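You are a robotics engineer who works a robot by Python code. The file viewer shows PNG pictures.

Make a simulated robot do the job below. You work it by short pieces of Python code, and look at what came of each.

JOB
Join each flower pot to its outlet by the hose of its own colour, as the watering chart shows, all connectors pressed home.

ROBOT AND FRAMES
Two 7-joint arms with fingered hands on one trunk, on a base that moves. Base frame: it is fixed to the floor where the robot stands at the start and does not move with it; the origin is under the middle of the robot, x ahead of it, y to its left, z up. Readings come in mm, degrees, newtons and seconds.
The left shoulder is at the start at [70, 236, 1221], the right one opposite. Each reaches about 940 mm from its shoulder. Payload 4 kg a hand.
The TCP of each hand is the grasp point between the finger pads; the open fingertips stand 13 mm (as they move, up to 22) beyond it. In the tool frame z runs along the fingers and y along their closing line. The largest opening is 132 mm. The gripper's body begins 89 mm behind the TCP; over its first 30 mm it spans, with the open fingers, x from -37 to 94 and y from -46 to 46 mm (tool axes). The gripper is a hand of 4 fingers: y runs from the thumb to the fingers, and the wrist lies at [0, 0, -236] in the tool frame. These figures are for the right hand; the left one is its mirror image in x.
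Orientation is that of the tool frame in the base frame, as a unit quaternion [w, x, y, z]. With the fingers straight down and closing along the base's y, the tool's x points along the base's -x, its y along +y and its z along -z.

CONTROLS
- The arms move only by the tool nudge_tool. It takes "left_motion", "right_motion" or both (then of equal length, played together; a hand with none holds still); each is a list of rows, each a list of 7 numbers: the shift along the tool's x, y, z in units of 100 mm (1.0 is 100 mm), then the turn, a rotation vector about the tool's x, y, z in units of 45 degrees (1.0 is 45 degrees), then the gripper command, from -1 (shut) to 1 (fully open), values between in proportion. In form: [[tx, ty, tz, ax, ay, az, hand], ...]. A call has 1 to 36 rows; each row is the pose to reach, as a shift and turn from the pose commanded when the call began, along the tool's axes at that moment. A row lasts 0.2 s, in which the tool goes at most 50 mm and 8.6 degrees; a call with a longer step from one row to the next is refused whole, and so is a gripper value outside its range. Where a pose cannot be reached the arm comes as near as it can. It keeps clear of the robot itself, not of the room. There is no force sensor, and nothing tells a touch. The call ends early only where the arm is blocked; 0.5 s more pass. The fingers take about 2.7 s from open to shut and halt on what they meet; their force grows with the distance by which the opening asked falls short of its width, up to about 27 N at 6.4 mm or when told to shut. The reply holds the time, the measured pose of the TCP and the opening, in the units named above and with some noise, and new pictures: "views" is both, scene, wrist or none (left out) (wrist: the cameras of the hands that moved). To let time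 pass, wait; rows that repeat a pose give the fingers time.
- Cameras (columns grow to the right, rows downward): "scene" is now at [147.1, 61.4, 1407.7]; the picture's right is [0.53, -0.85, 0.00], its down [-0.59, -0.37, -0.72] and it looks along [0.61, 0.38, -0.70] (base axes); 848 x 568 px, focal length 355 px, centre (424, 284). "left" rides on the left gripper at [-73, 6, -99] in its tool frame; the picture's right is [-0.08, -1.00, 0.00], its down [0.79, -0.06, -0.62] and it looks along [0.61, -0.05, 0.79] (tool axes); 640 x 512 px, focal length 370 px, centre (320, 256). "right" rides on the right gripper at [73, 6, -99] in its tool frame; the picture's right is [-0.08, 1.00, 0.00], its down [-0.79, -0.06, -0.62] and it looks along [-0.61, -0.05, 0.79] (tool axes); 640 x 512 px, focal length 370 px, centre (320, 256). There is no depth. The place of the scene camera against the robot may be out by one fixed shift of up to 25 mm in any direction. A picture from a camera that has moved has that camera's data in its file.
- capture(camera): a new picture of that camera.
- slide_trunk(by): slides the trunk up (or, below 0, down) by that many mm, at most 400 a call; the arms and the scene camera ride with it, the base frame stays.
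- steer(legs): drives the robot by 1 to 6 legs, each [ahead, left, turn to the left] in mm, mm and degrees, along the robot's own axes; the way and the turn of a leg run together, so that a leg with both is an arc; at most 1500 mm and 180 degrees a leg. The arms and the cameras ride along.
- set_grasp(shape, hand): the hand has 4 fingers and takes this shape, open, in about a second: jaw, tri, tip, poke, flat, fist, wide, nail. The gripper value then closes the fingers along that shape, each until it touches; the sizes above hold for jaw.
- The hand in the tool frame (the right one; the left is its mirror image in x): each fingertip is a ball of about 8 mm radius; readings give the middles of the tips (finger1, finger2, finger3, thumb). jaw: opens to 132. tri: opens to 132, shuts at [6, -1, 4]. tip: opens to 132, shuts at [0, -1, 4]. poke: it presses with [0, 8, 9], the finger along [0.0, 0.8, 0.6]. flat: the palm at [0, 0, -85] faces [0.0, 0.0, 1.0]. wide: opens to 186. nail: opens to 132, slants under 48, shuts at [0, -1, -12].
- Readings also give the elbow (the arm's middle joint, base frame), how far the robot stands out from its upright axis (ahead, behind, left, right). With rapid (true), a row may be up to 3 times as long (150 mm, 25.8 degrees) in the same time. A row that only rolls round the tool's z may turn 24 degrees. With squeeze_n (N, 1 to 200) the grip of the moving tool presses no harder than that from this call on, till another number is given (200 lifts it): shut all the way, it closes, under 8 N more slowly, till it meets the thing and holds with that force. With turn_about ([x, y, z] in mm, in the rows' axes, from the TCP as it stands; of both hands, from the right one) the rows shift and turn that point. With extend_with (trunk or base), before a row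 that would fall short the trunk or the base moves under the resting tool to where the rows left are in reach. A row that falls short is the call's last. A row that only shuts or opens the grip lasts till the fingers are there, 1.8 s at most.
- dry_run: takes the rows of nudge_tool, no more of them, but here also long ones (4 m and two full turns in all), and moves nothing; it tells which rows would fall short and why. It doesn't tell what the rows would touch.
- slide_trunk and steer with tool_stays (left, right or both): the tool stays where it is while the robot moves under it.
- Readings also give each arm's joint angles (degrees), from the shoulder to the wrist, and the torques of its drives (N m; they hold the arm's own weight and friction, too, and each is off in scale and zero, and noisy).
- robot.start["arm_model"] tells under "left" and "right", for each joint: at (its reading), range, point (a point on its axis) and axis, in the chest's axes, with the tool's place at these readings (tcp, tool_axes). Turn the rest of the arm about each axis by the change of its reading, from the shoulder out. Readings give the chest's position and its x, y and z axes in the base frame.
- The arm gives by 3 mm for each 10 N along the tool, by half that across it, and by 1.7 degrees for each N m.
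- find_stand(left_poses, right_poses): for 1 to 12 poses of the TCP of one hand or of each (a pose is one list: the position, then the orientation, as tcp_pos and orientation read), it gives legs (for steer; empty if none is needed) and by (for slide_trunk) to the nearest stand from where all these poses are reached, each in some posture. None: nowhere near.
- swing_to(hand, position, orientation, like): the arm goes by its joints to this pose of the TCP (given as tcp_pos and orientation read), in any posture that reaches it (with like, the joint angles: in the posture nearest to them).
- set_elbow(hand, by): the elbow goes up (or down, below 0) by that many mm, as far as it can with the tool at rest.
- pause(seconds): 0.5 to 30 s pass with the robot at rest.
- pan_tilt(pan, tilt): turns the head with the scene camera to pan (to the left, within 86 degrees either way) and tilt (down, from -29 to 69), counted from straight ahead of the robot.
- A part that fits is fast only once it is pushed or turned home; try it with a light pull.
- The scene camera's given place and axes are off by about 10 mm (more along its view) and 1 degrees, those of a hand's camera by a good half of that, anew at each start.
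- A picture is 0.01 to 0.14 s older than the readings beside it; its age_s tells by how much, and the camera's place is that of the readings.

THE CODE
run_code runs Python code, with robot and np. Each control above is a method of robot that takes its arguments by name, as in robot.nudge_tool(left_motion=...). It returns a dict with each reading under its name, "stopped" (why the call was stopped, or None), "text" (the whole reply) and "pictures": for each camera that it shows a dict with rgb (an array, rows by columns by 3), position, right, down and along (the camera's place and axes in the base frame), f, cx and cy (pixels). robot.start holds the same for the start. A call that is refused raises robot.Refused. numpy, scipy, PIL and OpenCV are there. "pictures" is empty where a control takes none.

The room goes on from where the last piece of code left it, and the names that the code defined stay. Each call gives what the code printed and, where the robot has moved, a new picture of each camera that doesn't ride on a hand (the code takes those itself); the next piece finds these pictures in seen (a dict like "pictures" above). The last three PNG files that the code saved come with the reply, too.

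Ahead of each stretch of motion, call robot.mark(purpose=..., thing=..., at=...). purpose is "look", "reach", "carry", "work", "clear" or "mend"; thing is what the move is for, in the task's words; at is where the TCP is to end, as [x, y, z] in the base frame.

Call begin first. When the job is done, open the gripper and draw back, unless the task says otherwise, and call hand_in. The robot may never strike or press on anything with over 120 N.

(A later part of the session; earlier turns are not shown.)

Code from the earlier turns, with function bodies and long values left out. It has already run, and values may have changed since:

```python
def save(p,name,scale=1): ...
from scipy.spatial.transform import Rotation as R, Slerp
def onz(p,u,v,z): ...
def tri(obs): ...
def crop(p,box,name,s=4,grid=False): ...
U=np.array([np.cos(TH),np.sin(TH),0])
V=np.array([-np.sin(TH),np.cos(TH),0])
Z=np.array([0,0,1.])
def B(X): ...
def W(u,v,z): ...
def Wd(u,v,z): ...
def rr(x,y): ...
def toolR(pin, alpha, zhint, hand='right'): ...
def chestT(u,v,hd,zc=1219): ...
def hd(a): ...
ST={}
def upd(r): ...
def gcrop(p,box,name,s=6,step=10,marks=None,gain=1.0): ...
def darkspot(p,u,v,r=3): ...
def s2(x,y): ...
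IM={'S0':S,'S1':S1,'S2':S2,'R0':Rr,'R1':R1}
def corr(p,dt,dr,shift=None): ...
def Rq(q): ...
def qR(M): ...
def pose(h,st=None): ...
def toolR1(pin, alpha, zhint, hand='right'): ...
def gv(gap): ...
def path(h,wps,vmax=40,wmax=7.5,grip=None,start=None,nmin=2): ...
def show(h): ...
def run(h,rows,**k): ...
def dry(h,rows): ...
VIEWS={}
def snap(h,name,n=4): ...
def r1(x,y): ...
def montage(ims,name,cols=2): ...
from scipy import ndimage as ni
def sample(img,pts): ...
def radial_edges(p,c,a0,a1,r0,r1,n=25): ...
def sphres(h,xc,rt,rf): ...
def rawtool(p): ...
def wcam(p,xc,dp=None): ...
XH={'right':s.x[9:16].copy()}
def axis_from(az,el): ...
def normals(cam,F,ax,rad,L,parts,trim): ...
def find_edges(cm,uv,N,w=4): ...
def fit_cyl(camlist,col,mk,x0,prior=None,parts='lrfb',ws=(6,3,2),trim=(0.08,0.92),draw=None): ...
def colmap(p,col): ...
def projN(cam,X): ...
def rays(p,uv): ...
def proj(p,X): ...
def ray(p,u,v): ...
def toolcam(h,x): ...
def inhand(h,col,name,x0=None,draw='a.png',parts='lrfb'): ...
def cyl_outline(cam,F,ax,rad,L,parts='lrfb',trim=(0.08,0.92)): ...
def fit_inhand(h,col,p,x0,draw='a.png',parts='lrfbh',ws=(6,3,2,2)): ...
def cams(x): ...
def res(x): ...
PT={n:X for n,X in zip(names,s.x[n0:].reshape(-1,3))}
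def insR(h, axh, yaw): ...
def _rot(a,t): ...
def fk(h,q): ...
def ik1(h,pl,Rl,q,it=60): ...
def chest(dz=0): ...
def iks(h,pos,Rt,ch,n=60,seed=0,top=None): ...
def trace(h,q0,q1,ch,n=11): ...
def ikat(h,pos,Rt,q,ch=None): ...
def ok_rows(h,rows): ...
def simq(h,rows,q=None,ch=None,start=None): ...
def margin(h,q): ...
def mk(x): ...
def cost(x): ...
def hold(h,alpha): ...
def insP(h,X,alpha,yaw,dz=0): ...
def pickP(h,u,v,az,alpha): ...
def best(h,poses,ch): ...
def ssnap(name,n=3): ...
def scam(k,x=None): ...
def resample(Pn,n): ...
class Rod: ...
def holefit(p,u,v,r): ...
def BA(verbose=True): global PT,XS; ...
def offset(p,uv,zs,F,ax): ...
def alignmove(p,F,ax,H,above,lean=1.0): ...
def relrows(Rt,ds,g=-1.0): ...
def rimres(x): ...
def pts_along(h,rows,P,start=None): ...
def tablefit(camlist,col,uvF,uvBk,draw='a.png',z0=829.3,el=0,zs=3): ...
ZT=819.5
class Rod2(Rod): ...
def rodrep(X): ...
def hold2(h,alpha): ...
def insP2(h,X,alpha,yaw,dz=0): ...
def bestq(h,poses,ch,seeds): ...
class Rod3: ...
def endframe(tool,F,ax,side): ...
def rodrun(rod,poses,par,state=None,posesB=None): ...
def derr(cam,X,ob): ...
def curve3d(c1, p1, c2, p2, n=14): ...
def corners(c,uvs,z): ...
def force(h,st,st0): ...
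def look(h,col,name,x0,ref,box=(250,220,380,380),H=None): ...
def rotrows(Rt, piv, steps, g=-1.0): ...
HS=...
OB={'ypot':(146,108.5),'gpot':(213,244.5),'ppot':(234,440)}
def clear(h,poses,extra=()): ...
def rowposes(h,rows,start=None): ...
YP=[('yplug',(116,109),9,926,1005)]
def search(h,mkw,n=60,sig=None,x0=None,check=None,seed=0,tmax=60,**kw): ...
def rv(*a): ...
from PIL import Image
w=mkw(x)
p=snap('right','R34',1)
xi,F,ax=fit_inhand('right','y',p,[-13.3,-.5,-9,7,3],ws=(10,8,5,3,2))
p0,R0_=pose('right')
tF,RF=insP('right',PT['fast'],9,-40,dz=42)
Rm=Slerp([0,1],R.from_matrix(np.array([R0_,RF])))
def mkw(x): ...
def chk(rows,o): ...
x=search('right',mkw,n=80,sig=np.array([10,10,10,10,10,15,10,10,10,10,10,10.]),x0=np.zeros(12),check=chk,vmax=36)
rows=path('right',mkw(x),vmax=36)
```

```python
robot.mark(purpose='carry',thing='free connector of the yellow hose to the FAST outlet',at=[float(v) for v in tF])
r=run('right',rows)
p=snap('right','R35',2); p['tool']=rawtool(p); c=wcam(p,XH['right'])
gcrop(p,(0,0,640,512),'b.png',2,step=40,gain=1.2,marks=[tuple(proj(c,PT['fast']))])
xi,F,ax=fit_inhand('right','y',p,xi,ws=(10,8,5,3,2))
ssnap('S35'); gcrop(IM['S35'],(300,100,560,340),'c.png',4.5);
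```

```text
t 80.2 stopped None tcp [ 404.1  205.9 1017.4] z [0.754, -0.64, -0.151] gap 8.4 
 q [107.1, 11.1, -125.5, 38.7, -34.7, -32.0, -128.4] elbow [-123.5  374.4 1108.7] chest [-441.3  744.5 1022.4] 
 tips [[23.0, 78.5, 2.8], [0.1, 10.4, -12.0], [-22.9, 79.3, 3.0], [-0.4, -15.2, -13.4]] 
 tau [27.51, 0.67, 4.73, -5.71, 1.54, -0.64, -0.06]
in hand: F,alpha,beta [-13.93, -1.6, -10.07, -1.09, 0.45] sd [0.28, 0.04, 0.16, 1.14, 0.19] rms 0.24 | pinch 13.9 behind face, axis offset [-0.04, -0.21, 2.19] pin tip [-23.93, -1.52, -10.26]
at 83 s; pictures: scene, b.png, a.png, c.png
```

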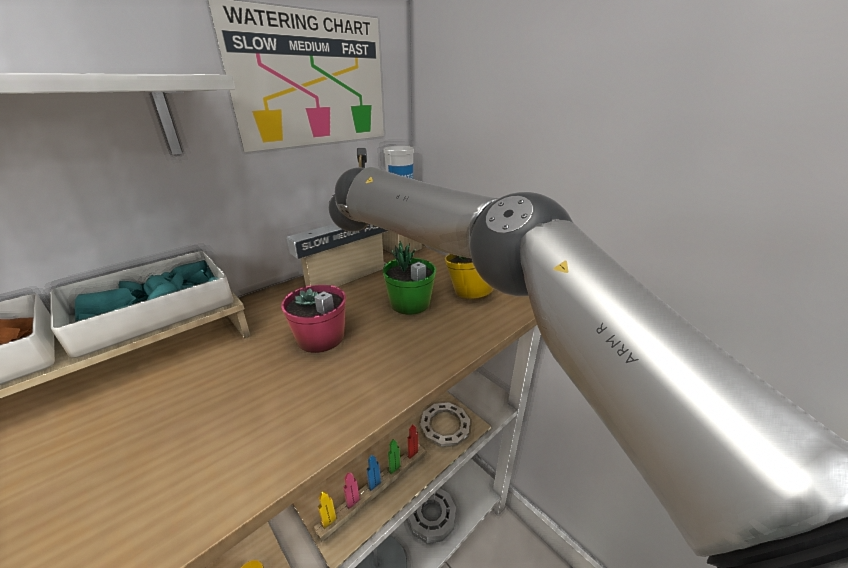

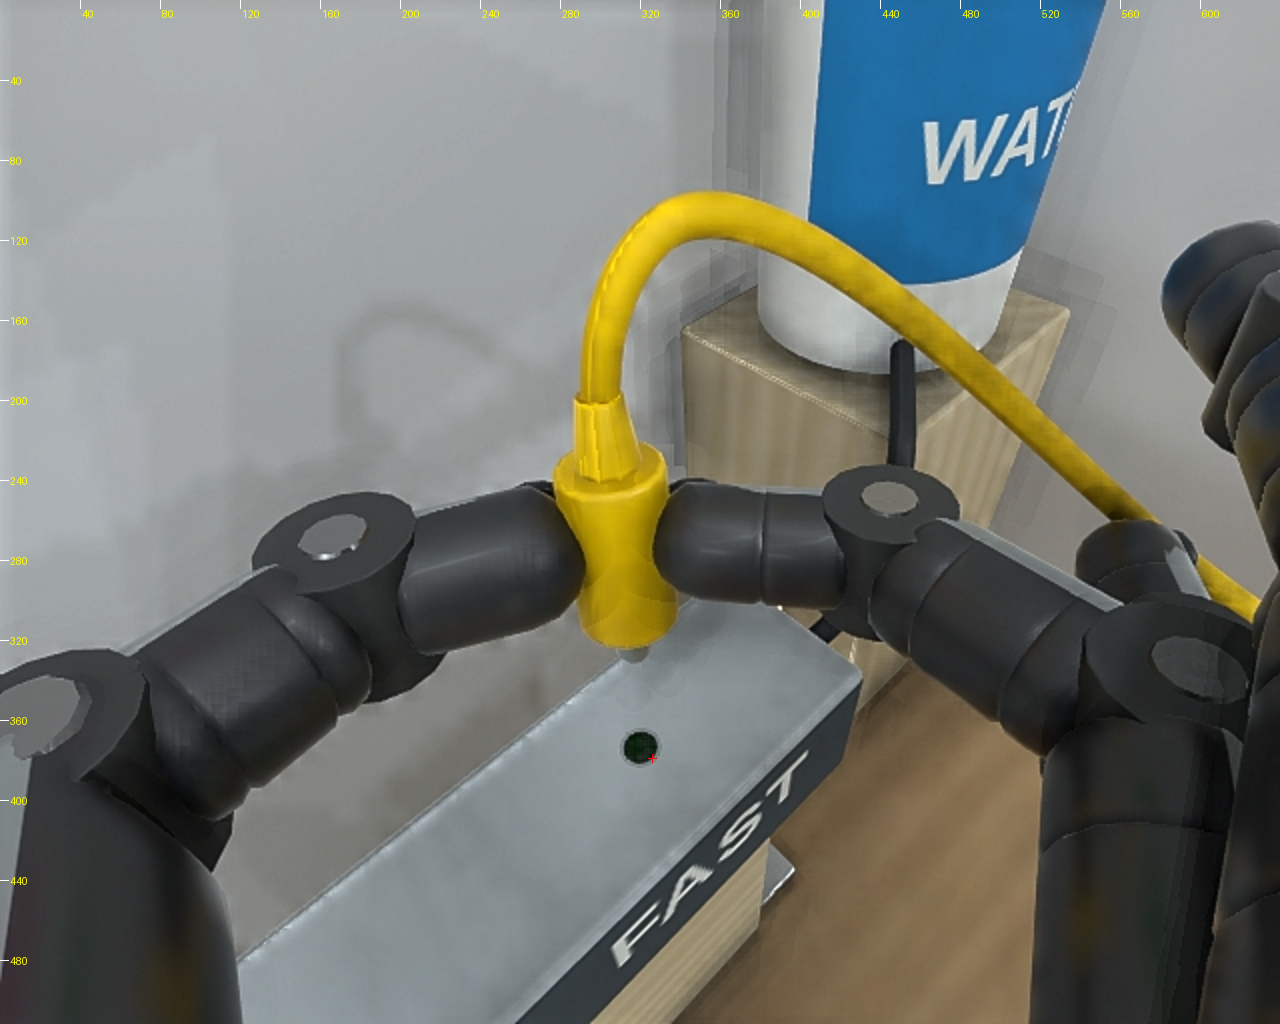

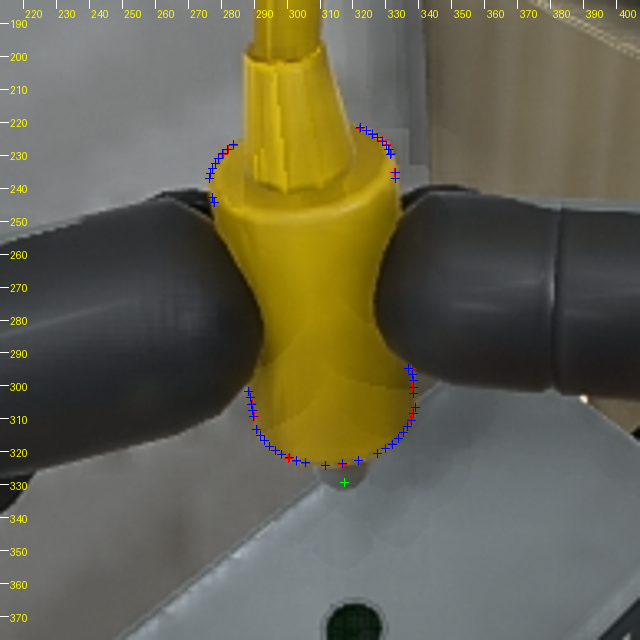

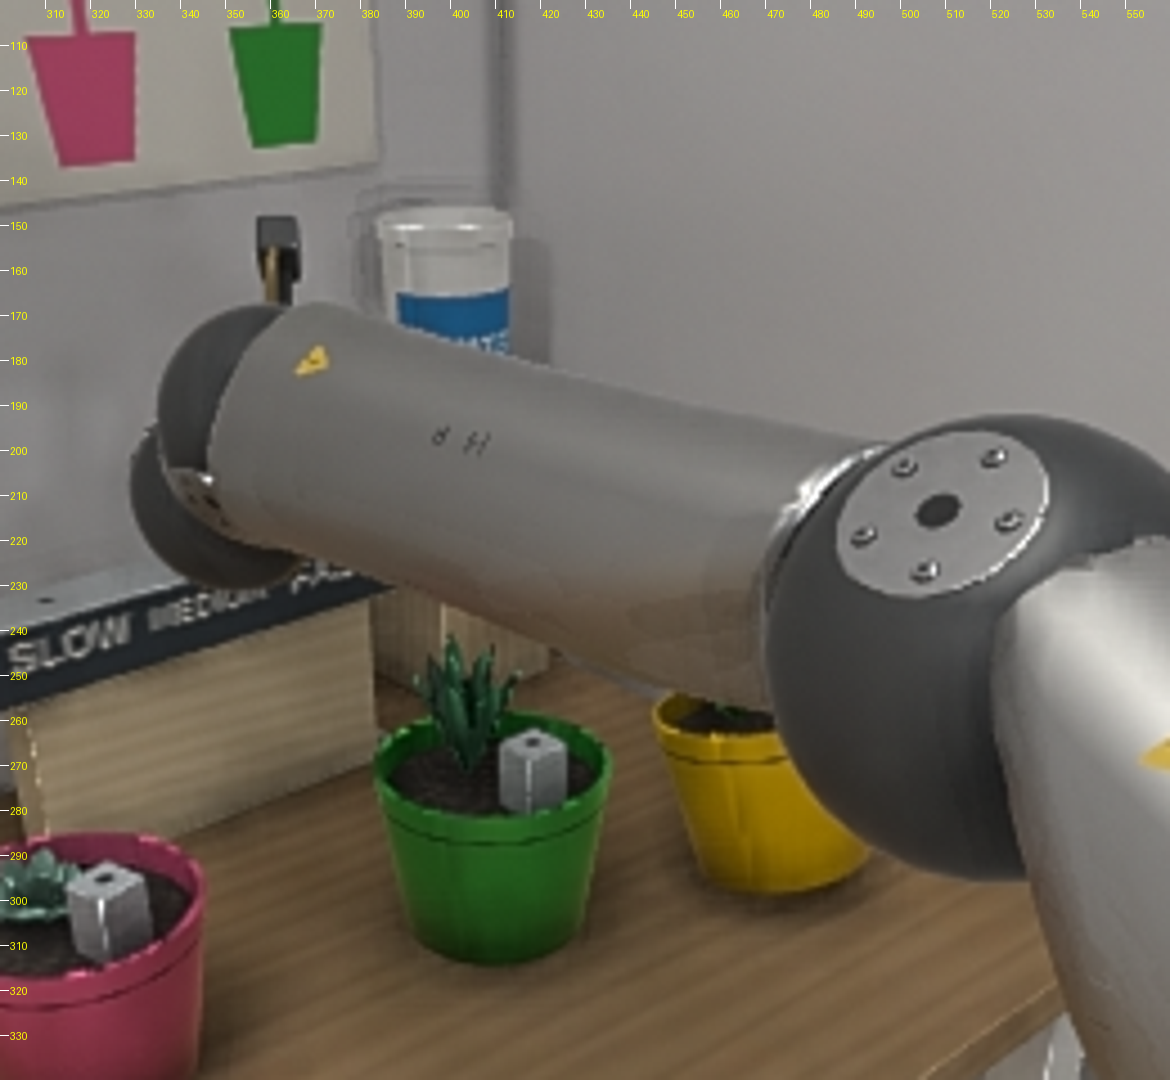

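```python
def potmarks(cam,cxy,r0=42,r1=55):
    return [tuple(proj(cam,W(cxy[0]+r*np.cos(a),cxy[1]+r*np.sin(a),z)))+((255,0,0),) for r,z in [(r0,ZT),(r1,903)] for a in np.linspace(0,2*np.pi,24,endpoint=False)]
ims=[]
for n in ['S31','S34','S35']:
    cs=scam(n); ims.append(gcrop(IM[n],(370,225,520,325),None,5,marks=potmarks(cs,OB['ypot'])+potmarks(cs,OB['gpot'])))
im=Image.new('RGB',(750,1500))
for i,a in enumerate(ims): im.paste(a,(0,500*i))
im.save('a.png')
print(force('right',ST,VIEWS['R34']['st']), force('right',VIEWS['R34']['st'],VIEWS['R31']['st']))
```

```text
[-5.7  5.  -3.2] [-4.7  0.3  0.7]
at 83 s; pictures: a.png
```

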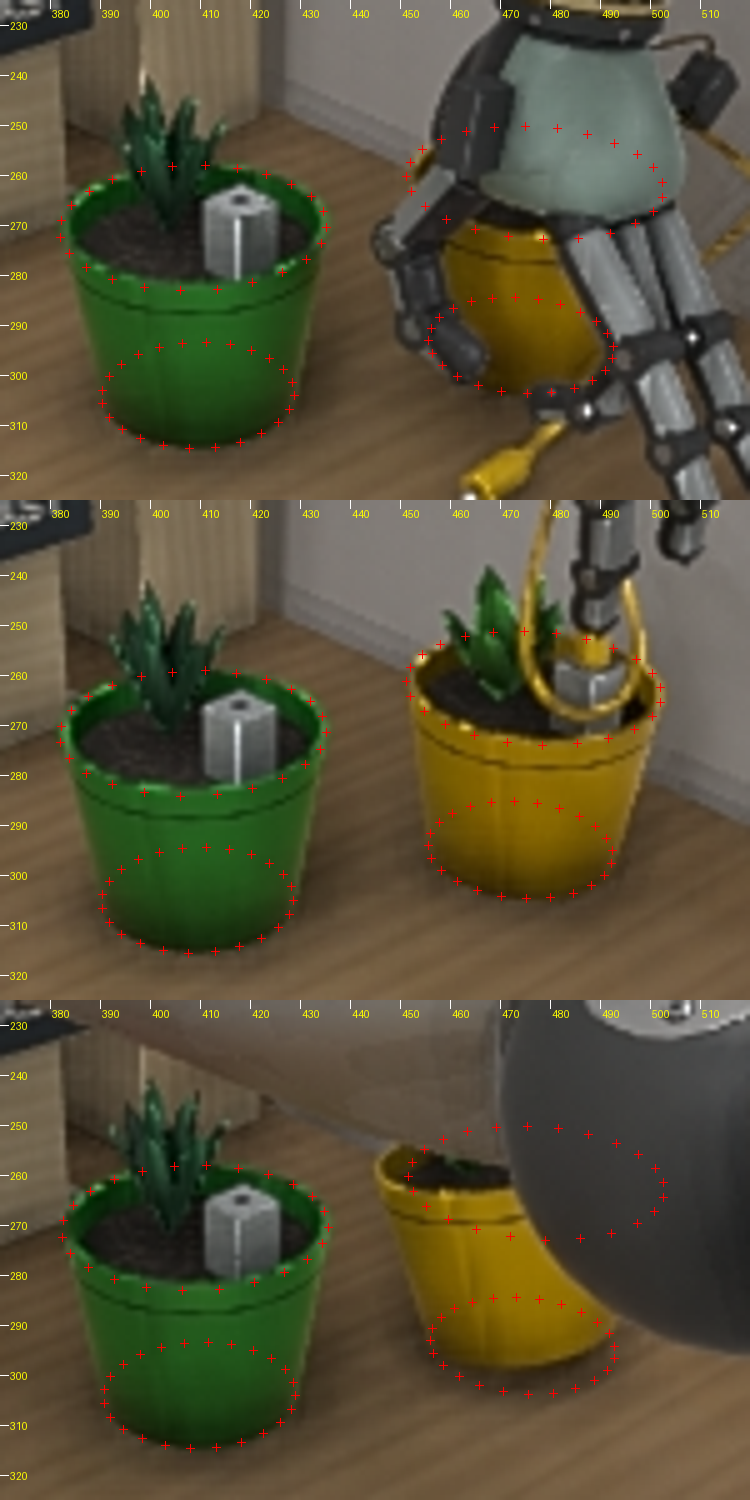

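```python
ssnap('S36',4); cs=scam('S36')
gcrop(IM['S36'],(420,230,510,315),'a.png',11,marks=potmarks(cs,OB['ypot']),gain=1.4)
p=snap('right','R36',3); p['tool']=rawtool(p); c=wcam(p,XH['right'])
gcrop(p,(400,120,640,400),'b.png',4,gain=1.4)
pl=snap('left','L36',2); gcrop(pl,(0,0,640,512),'c.png',1.5,step=40)
print(B(cs['position']))
for uv in [(300,190),(310,140),(350,107),(400,122),(450,160),(500,205),(550,250),(620,297)]:
    print(uv,[B(onz(c,*uv,z)).round().tolist() for z in (1070,1040,1010,980)])
```

```text
[-292.7  654.1 1247.1]
(300, 190) [[369.0, 231.0, 1070.0], [404.0, 208.0, 1040.0], [439.0, 185.0, 1010.0], [474.0, 161.0, 980.0]]
(310, 140) [[377.0, 224.0, 1070.0], [421.0, 191.0, 1040.0], [465.0, 158.0, 1010.0], [510.0, 125.0, 980.0]]
(350, 107) [[380.0, 213.0, 1070.0], [428.0, 168.0, 1040.0], [475.0, 123.0, 1010.0], [523.0, 77.0, 980.0]]
(400, 122) [[371.0, 212.0, 1070.0], [409.0, 165.0, 1040.0], [446.0, 119.0, 1010.0], [483.0, 72.0, 980.0]]
(450, 160) [[361.0, 216.0, 1070.0], [385.0, 173.0, 1040.0], [410.0, 130.0, 1010.0], [434.0, 88.0, 980.0]]
(500, 205) [[353.0, 219.0, 1070.0], [367.0, 181.0, 1040.0], [381.0, 142.0, 1010.0], [395.0, 104.0, 980.0]]
(550, 250) [[346.0, 222.0, 1070.0], [353.0, 187.0, 1040.0], [359.0, 152.0, 1010.0], [365.0, 117.0, 980.0]]
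(620, 297) [[340.0, 223.0, 1070.0], [339.0, 189.0, 1040.0], [338.0, 156.0, 1010.0], [337.0, 122.0, 980.0]]
at 87 s; pictures: a.png, b.png, c.png
```

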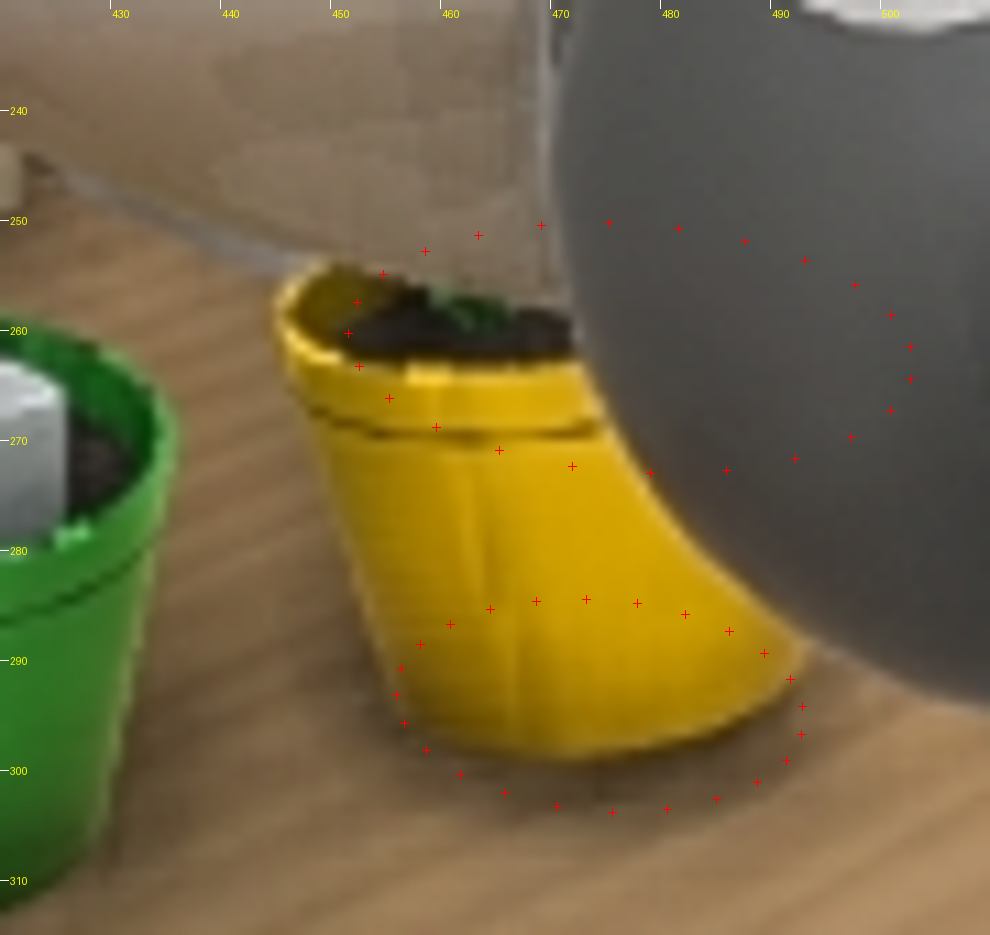

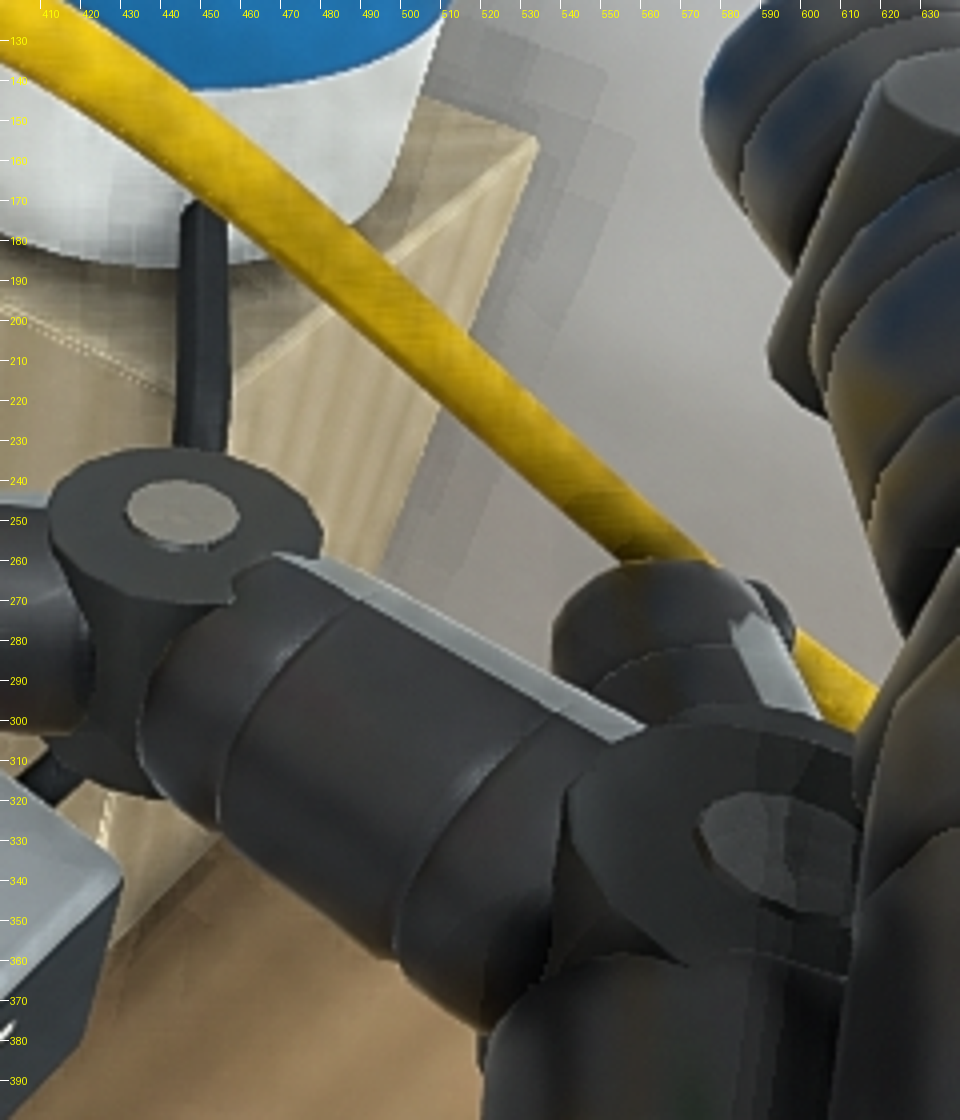

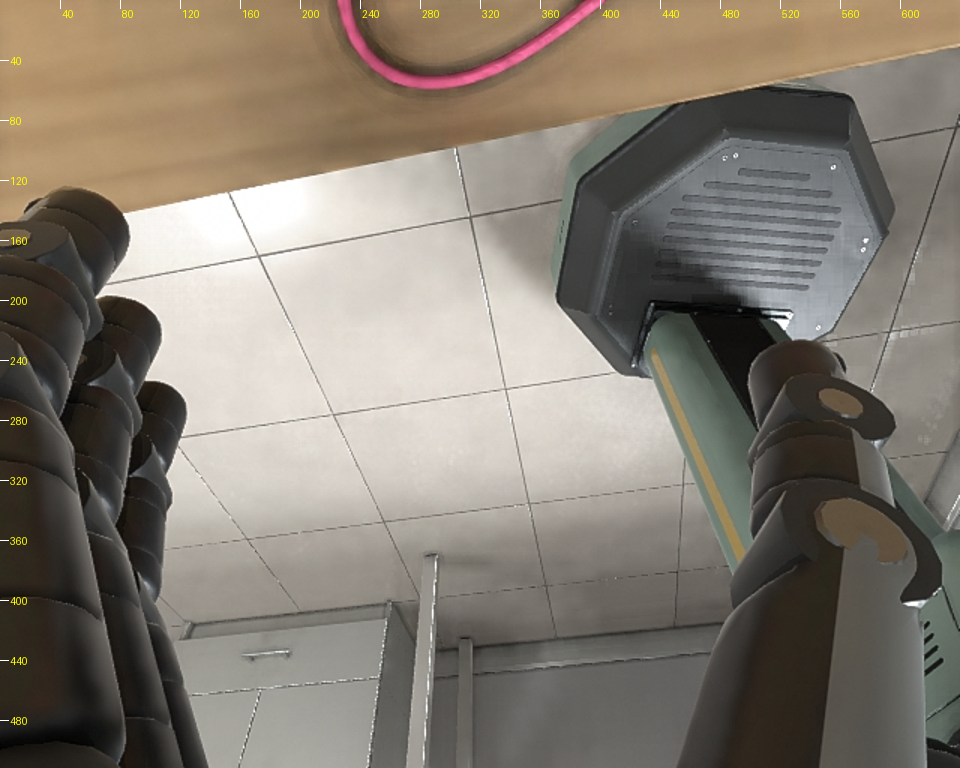

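```python
Hh=holefit(p,320,374,13); print(Hh); H,tip=offset(p,Hh[:2],961.2,F,ax)
print(proj(c,W(135,113,965)),proj(c,W(240,130,975)))
HS0=HS.copy()
HS[7]=[23,79,3,9]; HS[8]=[-23,79,3,9]
for yaw in [-40,-50,-60,-70,-80,-90,-110]:
    for al in [0,5,10,15,20,30]:
        t,Rt=insP('right',H,al,yaw,dz=-1)
        q,ok=ikat('right',t,Rt,np.array(ST['right_joint angles']))
        fg=B(t+Rt@[-31,79,3]); 
        cl=clear('right',[(t,Rt)],YP)
        S_=np.array([B(t+Rt@s_[:3]) for s_ in HS]); d=np.linalg.norm(np.clip(np.maximum(np.array([376,178,ZT])-S_,S_-np.array([412,402,961.5])),0,None),axis=1)-HS[:,3]
        print(yaw,al,ok,round(margin('right',q)),q.round()[[3,4,5]],'finger-pot',round(np.linalg.norm(fg-[116,109,965])),{i:round(v) for i,v in enumerate(d) if v<8},{k:v for k,v in cl.items() if k!='manif'})
```

```text
(319.7797368737234, 373.8947795266131, 203.0)
hole [397.5 215.7 961.2] | hole-tip fwd 2.37 left 2.06 down 34.81 | pin lean fwd -9.8 left -0.6 deg
[2997.8 1587.1] [1098.5  592.5]
-40 0 True 15 [ 41. -24. -42.] finger-pot 245 {0: 5, 1: 6, 3: 4, 4: 5, 5: 0, 6: -6} {'gpot plant': (13, 13)}
-40 5 True 18 [ 40. -29. -38.] finger-pot 243 {0: 5, 1: 7, 3: 4, 4: 6, 5: 3, 6: 0} {'gpot plant': (16, 13)}
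-40 10 True 21 [ 37. -33. -32.] finger-pot 241 {0: 5, 1: 7, 3: 4, 4: 6, 5: 6, 6: 6} {'gpot plant': (20, 13)}
-40 15 True 24 [ 32. -37. -27.] finger-pot 239 {0: 5, 1: 7, 3: 4, 4: 7} {}
-40 20 True 21 [ 23. -40. -19.] finger-pot 238 {0: 5, 1: 7, 3: 4, 4: 7} {}
-40 30 False 0 [  8. -44.  13.] finger-pot 234 {0: 5, 1: 8, 3: 4} {}
-50 0 True 13 [ 15. -30. -41.] finger-pot 234 {0: 5, 3: 4, 5: 6, 6: -6, 13: 2} {'ppot': (24, 18), 'ppot plant': (8, 18)}
-50 5 True 9 [ 11. -32. -37.] finger-pot 233 {0: 5, 3: 4, 6: 0, 13: 5} {}
-50 10 True 6 [  8. -30. -38.] finger-pot 232 {0: 5, 3: 4, 6: 6} {}
-50 15 True 6 [  9. -24. -43.] finger-pot 231 {0: 5, 3: 4} {}
-50 20 False 0 [  5. -25. -43.] finger-pot 229 {0: 5, 3: 4} {}
-50 30 False 0 [  2. -35. -43.] finger-pot 227 {0: 5, 3: 4} {}
-60 0 False 0 [  2.  -3. -54.] finger-pot 227 {0: 5, 3: 4, 6: -6, 13: -12} {'ppot': (24, 18), 'ppot plant': (3, 18)}
-60 5 False 0 [  2.  -8. -53.] finger-pot 226 {0: 5, 3: 4, 6: 0, 13: -7} {'ppot plant': (23, 18)}
-60 10 False 0 [  2. -13. -53.] finger-pot 225 {0: 5, 3: 4, 6: 6, 13: -2} {}
-60 15 False 0 [  2. -17. -53.] finger-pot 225 {0: 5, 3: 4, 13: 4} {}
-60 20 False 0 [  2. -22. -54.] finger-pot 224 {0: 5, 3: 4} {}
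-60 30 False 0 [  2. -30. -55.] finger-pot 223 {0: 5, 3: 4} {}
-70 0 False 0 [  2.  -4. -64.] finger-pot 222 {0: 5, 3: 5, 6: -6, 13: -26, 14: -5, 17: -1} {'back': (23, 5), 'ppot plant': (12, 18)}
-70 5 False 0 [  2.  -7. -64.] finger-pot 222 {0: 5, 3: 5, 6: 0, 13: -19, 14: -4, 17: 6} {'back': (23, 5)}
-70 10 False 0 [  2. -11. -64.] finger-pot 222 {0: 5, 3: 5, 6: 6, 13: -11, 14: -3} {'back': (23, 5)}
-70 15 False 0 [  2. -15. -64.] finger-pot 222 {0: 5, 3: 5, 13: -3, 14: 1} {'back': (23, 5)}
-70 20 False 0 [  2. -18. -65.] finger-pot 222 {0: 5, 3: 5, 13: 5, 14: 7} {'back': (23, 5)}
-70 30 False 0 [  2. -24. -66.] finger-pot 222 {0: 5, 3: 5} {'back': (22, 5)}
-80 0 False 0 [  2.  -4. -74.] finger-pot 220 {0: 5, 3: 5, 6: 1, 13: -32, 14: -16, 17: -21, 18: -7} {'back': (15, 5)}
-80 5 False 0 [  2.  -7. -74.] finger-pot 221 {0: 5, 3: 5, 6: 6, 13: -23, 14: -16, 17: -8, 18: 3} {'back': (15, 5)}
-80 10 False 0 [  2.  -9. -74.] finger-pot 221 {0: 5, 3: 5, 13: -14, 14: -14, 17: 5} {'back': (15, 5)}
-80 15 False 0 [  2. -12. -74.] finger-pot 222 {0: 5, 3: 5, 13: -6, 14: -6} {'back': (15, 5)}
-80 20 False 0 [  2. -14. -75.] finger-pot 223 {0: 5, 3: 5, 13: 3, 14: 3} {'back': (14, 5)}
-80 30 False 0 [  2. -19. -76.] finger-pot 224 {0: 5, 3: 5} {'back': (14, 5)}
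-90 0 False 0 [  2.  -4. -84.] finger-pot 222 {0: 5, 3: 5, 13: -32, 14: -16, 17: -22, 18: -8} {'back': (8, 5)}
-90 5 False 0 [  2.  -6. -84.] finger-pot 223 {0: 5, 3: 5, 13: -23, 14: -16, 17: -9, 18: 2} {'back': (8, 5)}
-90 10 False 0 [  2.  -7. -84.] finger-pot 224 {0: 5, 3: 5, 13: -14, 14: -14, 17: 4} {'back': (8, 5)}
-90 15 False 0 [  2.  -9. -84.] finger-pot 226 {0: 5, 3: 5, 13: -6, 14: -6} {'back': (8, 5)}
-90 20 False 0 [  2. -11. -84.] finger-pot 227 {0: 5, 3: 5, 13: 3, 14: 3} {'back': (8, 5)}
-90 30 False 0 [  2. -13. -85.] finger-pot 230 {0: 5, 3: 5} {'back': (8, 5)}
-110 0 False 0 [   2.   -4. -102.] finger-pot 235 {0: 5, 3: 5, 12: -12, 13: -22, 14: 0, 17: 3} {'back': (-35, 18)}
-110 5 False 0 [   2.   -4. -102.] finger-pot 237 {0: 5, 3: 5, 12: -12, 13: -16, 14: 0} {'back': (-34, 18)}
-110 10 False 0 [   2.   -4. -102.] finger-pot 239 {0: 5, 3: 5, 12: -9, 13: -9, 14: 1} {'back': (-34, 18)}
-110 15 False 0 [   2.   -4. -102.] finger-pot 242 {0: 5, 3: 5, 12: -3, 13: -2, 14: 4} {'back': (-32, 18)}
-110 20 False 0 [   2.   -4. -101.] finger-pot 244 {0: 5, 3: 5, 12: 3, 13: 6} {'back': (-30, 18)}
-110 30 False 0 [   2.   -4. -101.] finger-pot 249 {0: 5, 3: 5} {'back': (-24, 18)}
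at 87 s; pictures: none, as the robot has not moved
```

```python
img=p['rgb'].astype(float); yel=(img[...,0]+img[...,1])/2-img[...,2]
def ray(c,uv): d=np.array(c['along'])+np.array(c['right'])*(uv[0]-c['cx'])/c['f']+np.array(c['down'])*(uv[1]-c['cy'])/c['f']; return d/np.linalg.norm(d)
from scipy.interpolate import splprep,splev
pts=np.array([(300,195),(301,170),(309,138),(327,114),(352,107),(380,112),(410,127),(450,160),(500,205),(545,243),(606,288),(612,293)],float)
tck,uu=splprep(pts.T,s=0); out=[]
for s_ in np.r_[np.linspace(0.01,.8,22),.975]:
    q=np.array(splev(s_,tck)); d=np.array(splev(s_,tck,der=1)); d/=np.linalg.norm(d); n=np.array([-d[1],d[0]])
    ts=np.arange(-17,17.01,.25); es=[]
    v=np.mean([ni.map_coordinates(yel,[(q+d*k)[1]+n[1]*ts-.5,(q+d*k)[0]+n[0]*ts-.5],order=1) for k in (-2,0,2)],axis=0)
    m=len(ts)//2
    for sg in (-1,1):
        vv=v[m::sg]; lo=vv[-6:].mean(); g=-np.gradient(vv); k=np.argmax(g); w=np.clip(g[max(0,k-5):k+6],0,None); es.append(sg*.25*(np.arange(max(0,k-5),min(len(vv),k+6))@w)/w.sum())
    r1,r2=ray(c,q+n*es[0]),ray(c,q+n*es[1]); rm=r1+r2; rm/=np.linalg.norm(rm)
    tn=ray(c,q+d)-ray(c,q-d); nn=np.cross(rm,tn); nn/=np.linalg.norm(nn); ang=abs((r2-r1)@nn)
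    out.append((q,rm,ang))
t,Rt=p['tool']; top=t+Rt@(F-ax*38); Dm=np.linalg.norm(top-c['position'])*out[0][2]; print('dia',Dm)
for q,rm,ang in out:
    X=c['position']+rm*Dm/ang; print(q.round(),B(X).round(),(Rt.T@(X-t)).round())
r1,r2=ray(c,(450,160)),ray(c,(606,288)); n=np.cross(r1,r2)
for uv in [(135,112),(171,108),(135,90),(135,135)]:
    a=W(*uv,0); print(uv,(c['position']-a)@n/n[2])
```

```text
dia 4.645497783159424
[300. 191.] [ 400.  210. 1043.] [24. -1. -9.]
[301. 174.] [ 400.  209. 1047.] [28. -0. -9.]
[303. 158.] [ 400.  208. 1050.] [31.  0. -9.]
[307. 142.] [ 401.  206. 1053.] [34.  2. -8.]
[315. 127.] [ 401.  204. 1056.] [37.  4. -7.]
[326. 115.] [ 401.  201. 1057.] [39.  6. -5.]
[341. 108.] [ 399.  198. 1059.] [40.  9. -5.]
[358. 107.] [ 398.  194. 1058.] [40. 13. -3.]
[374. 110.] [ 397.  189. 1055.] [38. 17. -0.]
[389. 116.] [ 397.  185. 1052.] [35. 21.  3.]
[404. 123.] [ 394.  183. 1051.] [33. 24.  2.]
[418. 132.] [ 392.  180. 1048.] [31. 28.  3.]
[431. 143.] [ 390.  176. 1044.] [27. 32.  5.]
[443. 154.] [ 388.  172. 1041.] [24. 36.  6.]
[455. 165.] [ 385.  170. 1038.] [21. 40.  6.]
[467. 176.] [ 384.  164. 1032.] [16. 45.  9.]
[480. 187.] [ 380.  162. 1029.] [12. 49.  9.]
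[492. 198.] [ 378.  157. 1024.] [ 7. 54. 11.]
[504. 209.] [ 375.  151. 1018.] [ 1. 60. 13.]
[517. 220.] [ 371.  152. 1016.] [-1. 62.  9.]
[529. 230.] [ 367.  150. 1013.] [-4. 67.  9.]
[542. 241.] [ 364.  145. 1007.] [-10.  73.  10.]
[604. 286.] [345.  54. 921.] [-89. 154.  67.]
(135, 112) 903.7193265826362
(171, 108) 911.9441969110825
(135, 90) 884.1223783032485
(135, 135) 924.2070452383595
at 87 s; pictures: none, as the robot has not moved
```

```python
p0,R0_=pose('right'); Rb=insR('right',hold('right',30),-45)
wps=[(W(340,200,1045),R0_),(W(190,190,1140),Rb)]
rows=path('right',wps,vmax=26); print(len(rows),ok_rows('right',rows),clear('right',rowposes('right',rows),YP))
o=simq('right',rows); print([round(margin('right',a[0])) for a in o],o[-1][0].round(),B(o[-1][2]))
if ok_rows('right',rows)[0]:
    robot.mark(purpose='mend',thing='yellow hose pulling on its pot',at=[float(v) for v in wps[-1][0]])
    r=run('right',rows)
    cs=ssnap('S37',4); gcrop(IM['S37'],(400,130,560,320),'a.png',6,marks=potmarks(cs,OB['ypot'])[:24:2],gain=1.3)
    p=snap('right','R37',1); p['tool']=rawtool(p); gcrop(p,(0,0,640,512),'b.png',2,step=40,gain=1.2)
```

```text
12 (True, 'every row is in reach') {}
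[21, 21, 22, 22, 25, 27, 24, 19, 15, 12, 10, 10] [ 139.   30. -122.   75.  -74.  -15. -115.] [-265.2  294.4 1248.2]
t 93.0 stopped None tcp [ 187.8  188.9 1140. ] z [0.612, -0.607, -0.506] gap 7.3 
 q [136.0, 32.8, -114.6, 74.1, -77.0, -18.6, -117.3] elbow [-262.9  284.4 1236.7] chest [-442.7  745.  1023.6] 
 tips [[23.2, 77.1, 4.3], [0.6, 11.1, -10.5], [-22.5, 76.7, 4.4], [0.1, -14.2, -12.6]] 
 tau [20.06, -3.38, 7.66, -5.05, 0.78, -0.71, -0.1]
at 93 s; pictures: scene, a.png, b.png
```

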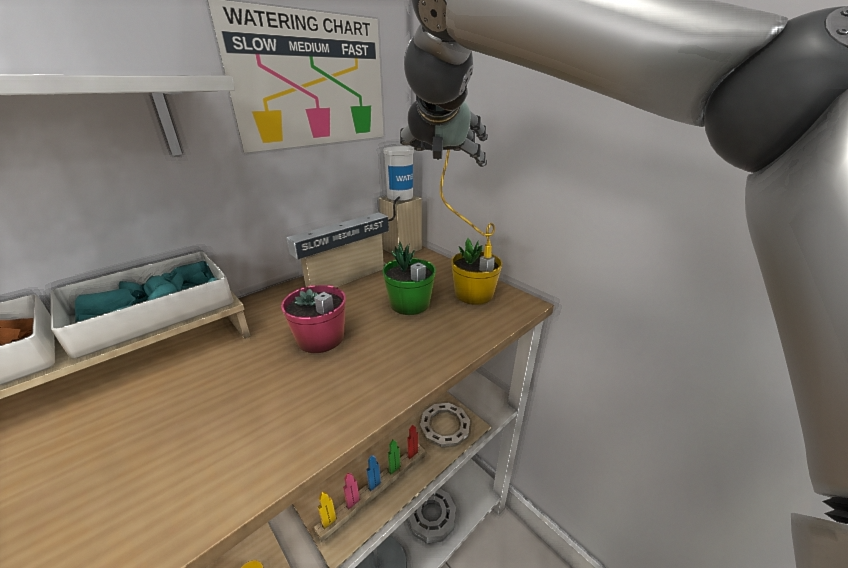

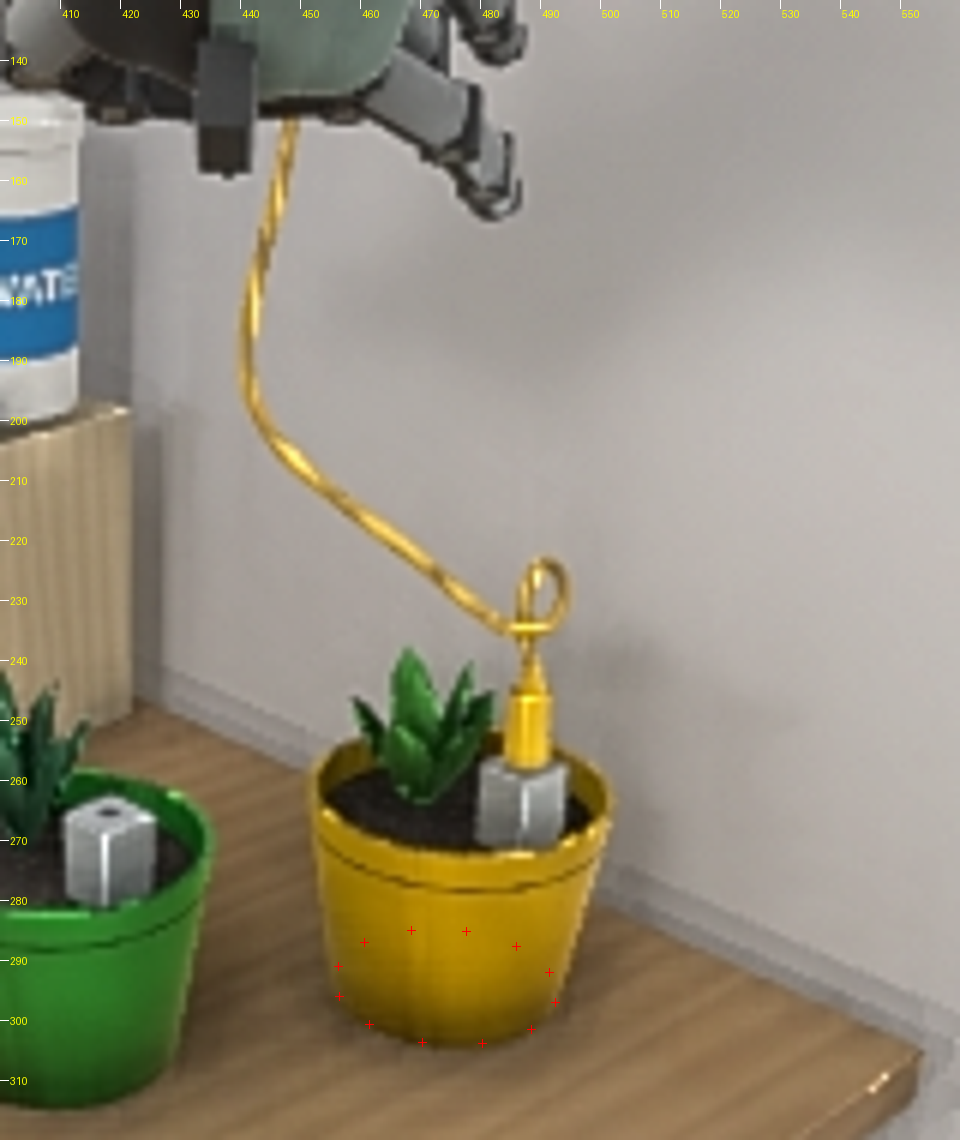

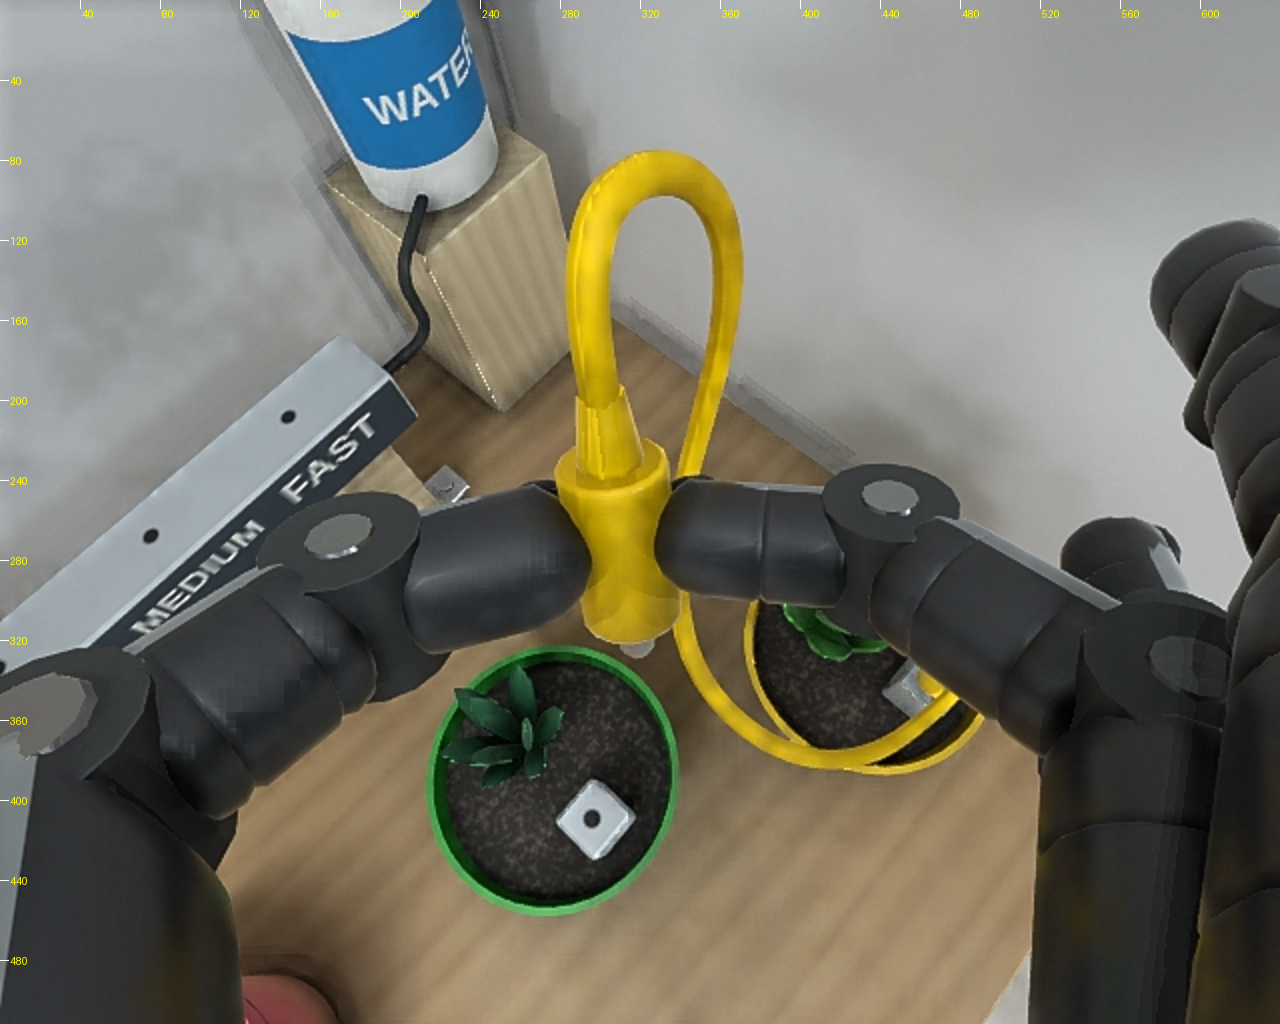

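```python
xi,F,ax=fit_inhand('right','y',p,xi,ws=(10,8,5,3,2))
p0,R0_=pose('right')
def Rh(pitch,yaw,roll=0,h='right'): return insR(h,hold(h,pitch),yaw)@R.from_euler('z',roll,degrees=True).as_matrix()
for P_ in [(-150,165,1085),(-130,170,1130),(-180,170,1040)]:
  for pitch in [15,30,45,60]:
    for yaw in [-15,-35,-55]:
        wps=[(W(20,235,1130),Rh((30+pitch)/2,(-45+yaw)/2)),(W(*P_),Rh(pitch,yaw))]
        rows=path('right',wps); o=simq('right',rows)
        print(P_,pitch,yaw,all(a[1] for a in o),round(min(margin('right',a[0]) for a in o)),o[-1][0].round(),B(o[-1][2]).round(),ok_rows('right',rows)[0])
```

```text
in hand: F,alpha,beta [-14.42, -1.22, -8.44, -0.63, 0.94] sd [0.25, 0.06, 0.17, 1.03, 0.21] rms 0.33 | pinch 14.4 behind face, axis offset [-0.04, 0.05, 3.72] pin tip [-24.42, -1.05, -8.55]
(-150, 165, 1085) 15 -15 True 0 [ 142.  115.  -80.  137.  -76.   -2. -157.] [-595.  200.  933.] False
(-150, 165, 1085) 15 -35 False 0 [ 102.  104.  -47.  144.  -84.  -19. -127.] [-587.  183. 1031.] False
(-150, 165, 1085) 15 -55 False 0 [ 170.   22. -147.  144.  -84.  -12.  -46.] [-386.  368. 1343.] False
(-150, 165, 1085) 30 -15 False 0 [  80.  115.  -33.  130.  -67.   11. -149.] [-640.  218. 1071.] False
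(-150, 165, 1085) 30 -35 False 0 [ 170.   97. -120.  130.  -84.  -22. -137.] [-514.  158. 1008.] False
(-150, 165, 1085) 30 -55 False 0 [ 170.   43. -147.  127.  -84.  -12.  -79.] [-426.  261. 1280.] False
(-150, 165, 1085) 45 -15 False 0 [ 170.   83. -124.  112.  -84.    5. -152.] [-497.  160. 1088.] False
(-150, 165, 1085) 45 -35 False 0 [ 170.   66. -135.  113.  -84.   -0. -123.] [-468.  188. 1180.] False
(-150, 165, 1085) 45 -55 False 0 [ 170.   44. -147.  114.  -84.    4.  -93.] [-427.  259. 1277.] False
(-150, 165, 1085) 60 -15 False 0 [ 170.   54. -146.   89.  -84.   30. -159.] [-445.  221. 1236.] False
(-150, 165, 1085) 60 -35 False 0 [ 170.   49. -147.   96.  -84.   23. -132.] [-436.  238. 1256.] False
(-150, 165, 1085) 60 -55 False 0 [ 170.   45. -147.  104.  -84.   19. -104.] [-429.  255. 1274.] False
(-130, 170, 1130) 15 -15 True 0 [ 148.  105.  -83.  132.  -81.   -3. -152.] [-558.  174.  976.] True
(-130, 170, 1130) 15 -35 False 0 [  60.  103.   -5.  141.  -84.  -18. -120.] [-574.  183. 1088.] False
(-130, 170, 1130) 15 -55 False 0 [ 170.   49. -147.  144.  -84.  -31.  -61.] [-436.  239. 1257.] False
(-130, 170, 1130) 30 -15 False 0 [  70.  100.  -10.  123.  -84.    8. -149.] [-567.  178. 1072.] False
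(-130, 170, 1130) 30 -35 False 0 [ 170.   84. -120.  124.  -84.  -16. -132.] [-500.  160. 1082.] False
(-130, 170, 1130) 30 -55 False 0 [ 170.   39. -147.  119.  -84.   -9.  -84.] [-418.  280. 1295.] False
(-130, 170, 1130) 45 -15 False 0 [ 170.   76. -123.  106.  -84.    9. -151.] [-487.  169. 1130.] False
(-130, 170, 1130) 45 -35 False 0 [ 170.   61. -132.  106.  -84.    4. -126.] [-460.  202. 1206.] False
(-130, 170, 1130) 45 -55 False 0 [ 170.   38. -147.  103.  -84.   11. -101.] [-417.  284. 1298.] False
(-130, 170, 1130) 60 -15 False 0 [ 170.   45. -147.   78.  -84.   39. -164.] [-428.  256. 1274.] False
(-130, 170, 1130) 60 -35 False 0 [ 170.   43. -147.   88.  -84.   29. -136.] [-426.  262. 1280.] False
(-130, 170, 1130) 60 -55 False 0 [ 170.   40. -147.   95.  -84.   23. -110.] [-420.  277. 1292.] False
(-180, 170, 1040) 15 -15 False 0 [ 141.  126.  -80.  142.  -73.    1. -163.] [-630.  241.  886.] False
(-180, 170, 1040) 15 -35 False 0 [ 133.  113.  -75.  144.  -84.  -16. -140.] [-602.  197.  957.] False
(-180, 170, 1040) 15 -55 False 0 [ 170.   22. -147.  144.  -84.   -8.  -47.] [-387.  364. 1342.] False
(-180, 170, 1040) 30 -15 False 0 [  90.  124.  -47.  137.  -61.   11. -152.] [-683.  251. 1044.] False
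(-180, 170, 1040) 30 -35 False 0 [  82.  109.  -29.  144.  -84.   -5. -123.] [-612.  199. 1063.] False
(-180, 170, 1040) 30 -55 False 0 [ 170.   32. -147.  144.  -84.   -6.  -54.] [-404.  316. 1319.] False
(-180, 170, 1040) 45 -15 False 0 [  66.  118.  -23.  128.  -74.   20. -150.] [-639.  227. 1111.] False
(-180, 170, 1040) 45 -35 False 0 [ 170.   66. -139.  123.  -84.   -4. -114.] [-468.  185. 1175.] False
(-180, 170, 1040) 45 -55 False 0 [ 170.   45. -147.  129.  -84.    1.  -79.] [-428.  255. 1274.] False
(-180, 170, 1040) 60 -15 False 0 [ 170.   62. -144.  101.  -84.   22. -151.] [-459.  196. 1197.] False
(-180, 170, 1040) 60 -35 False 0 [ 170.   54. -147.  107.  -84.   18. -124.] [-446.  219. 1232.] False
(-180, 170, 1040) 60 -55 False 0 [ 170.   48. -147.  115.  -84.   15.  -95.] [-434.  243. 1261.] False
at 93 s; pictures: scene, a.png
```

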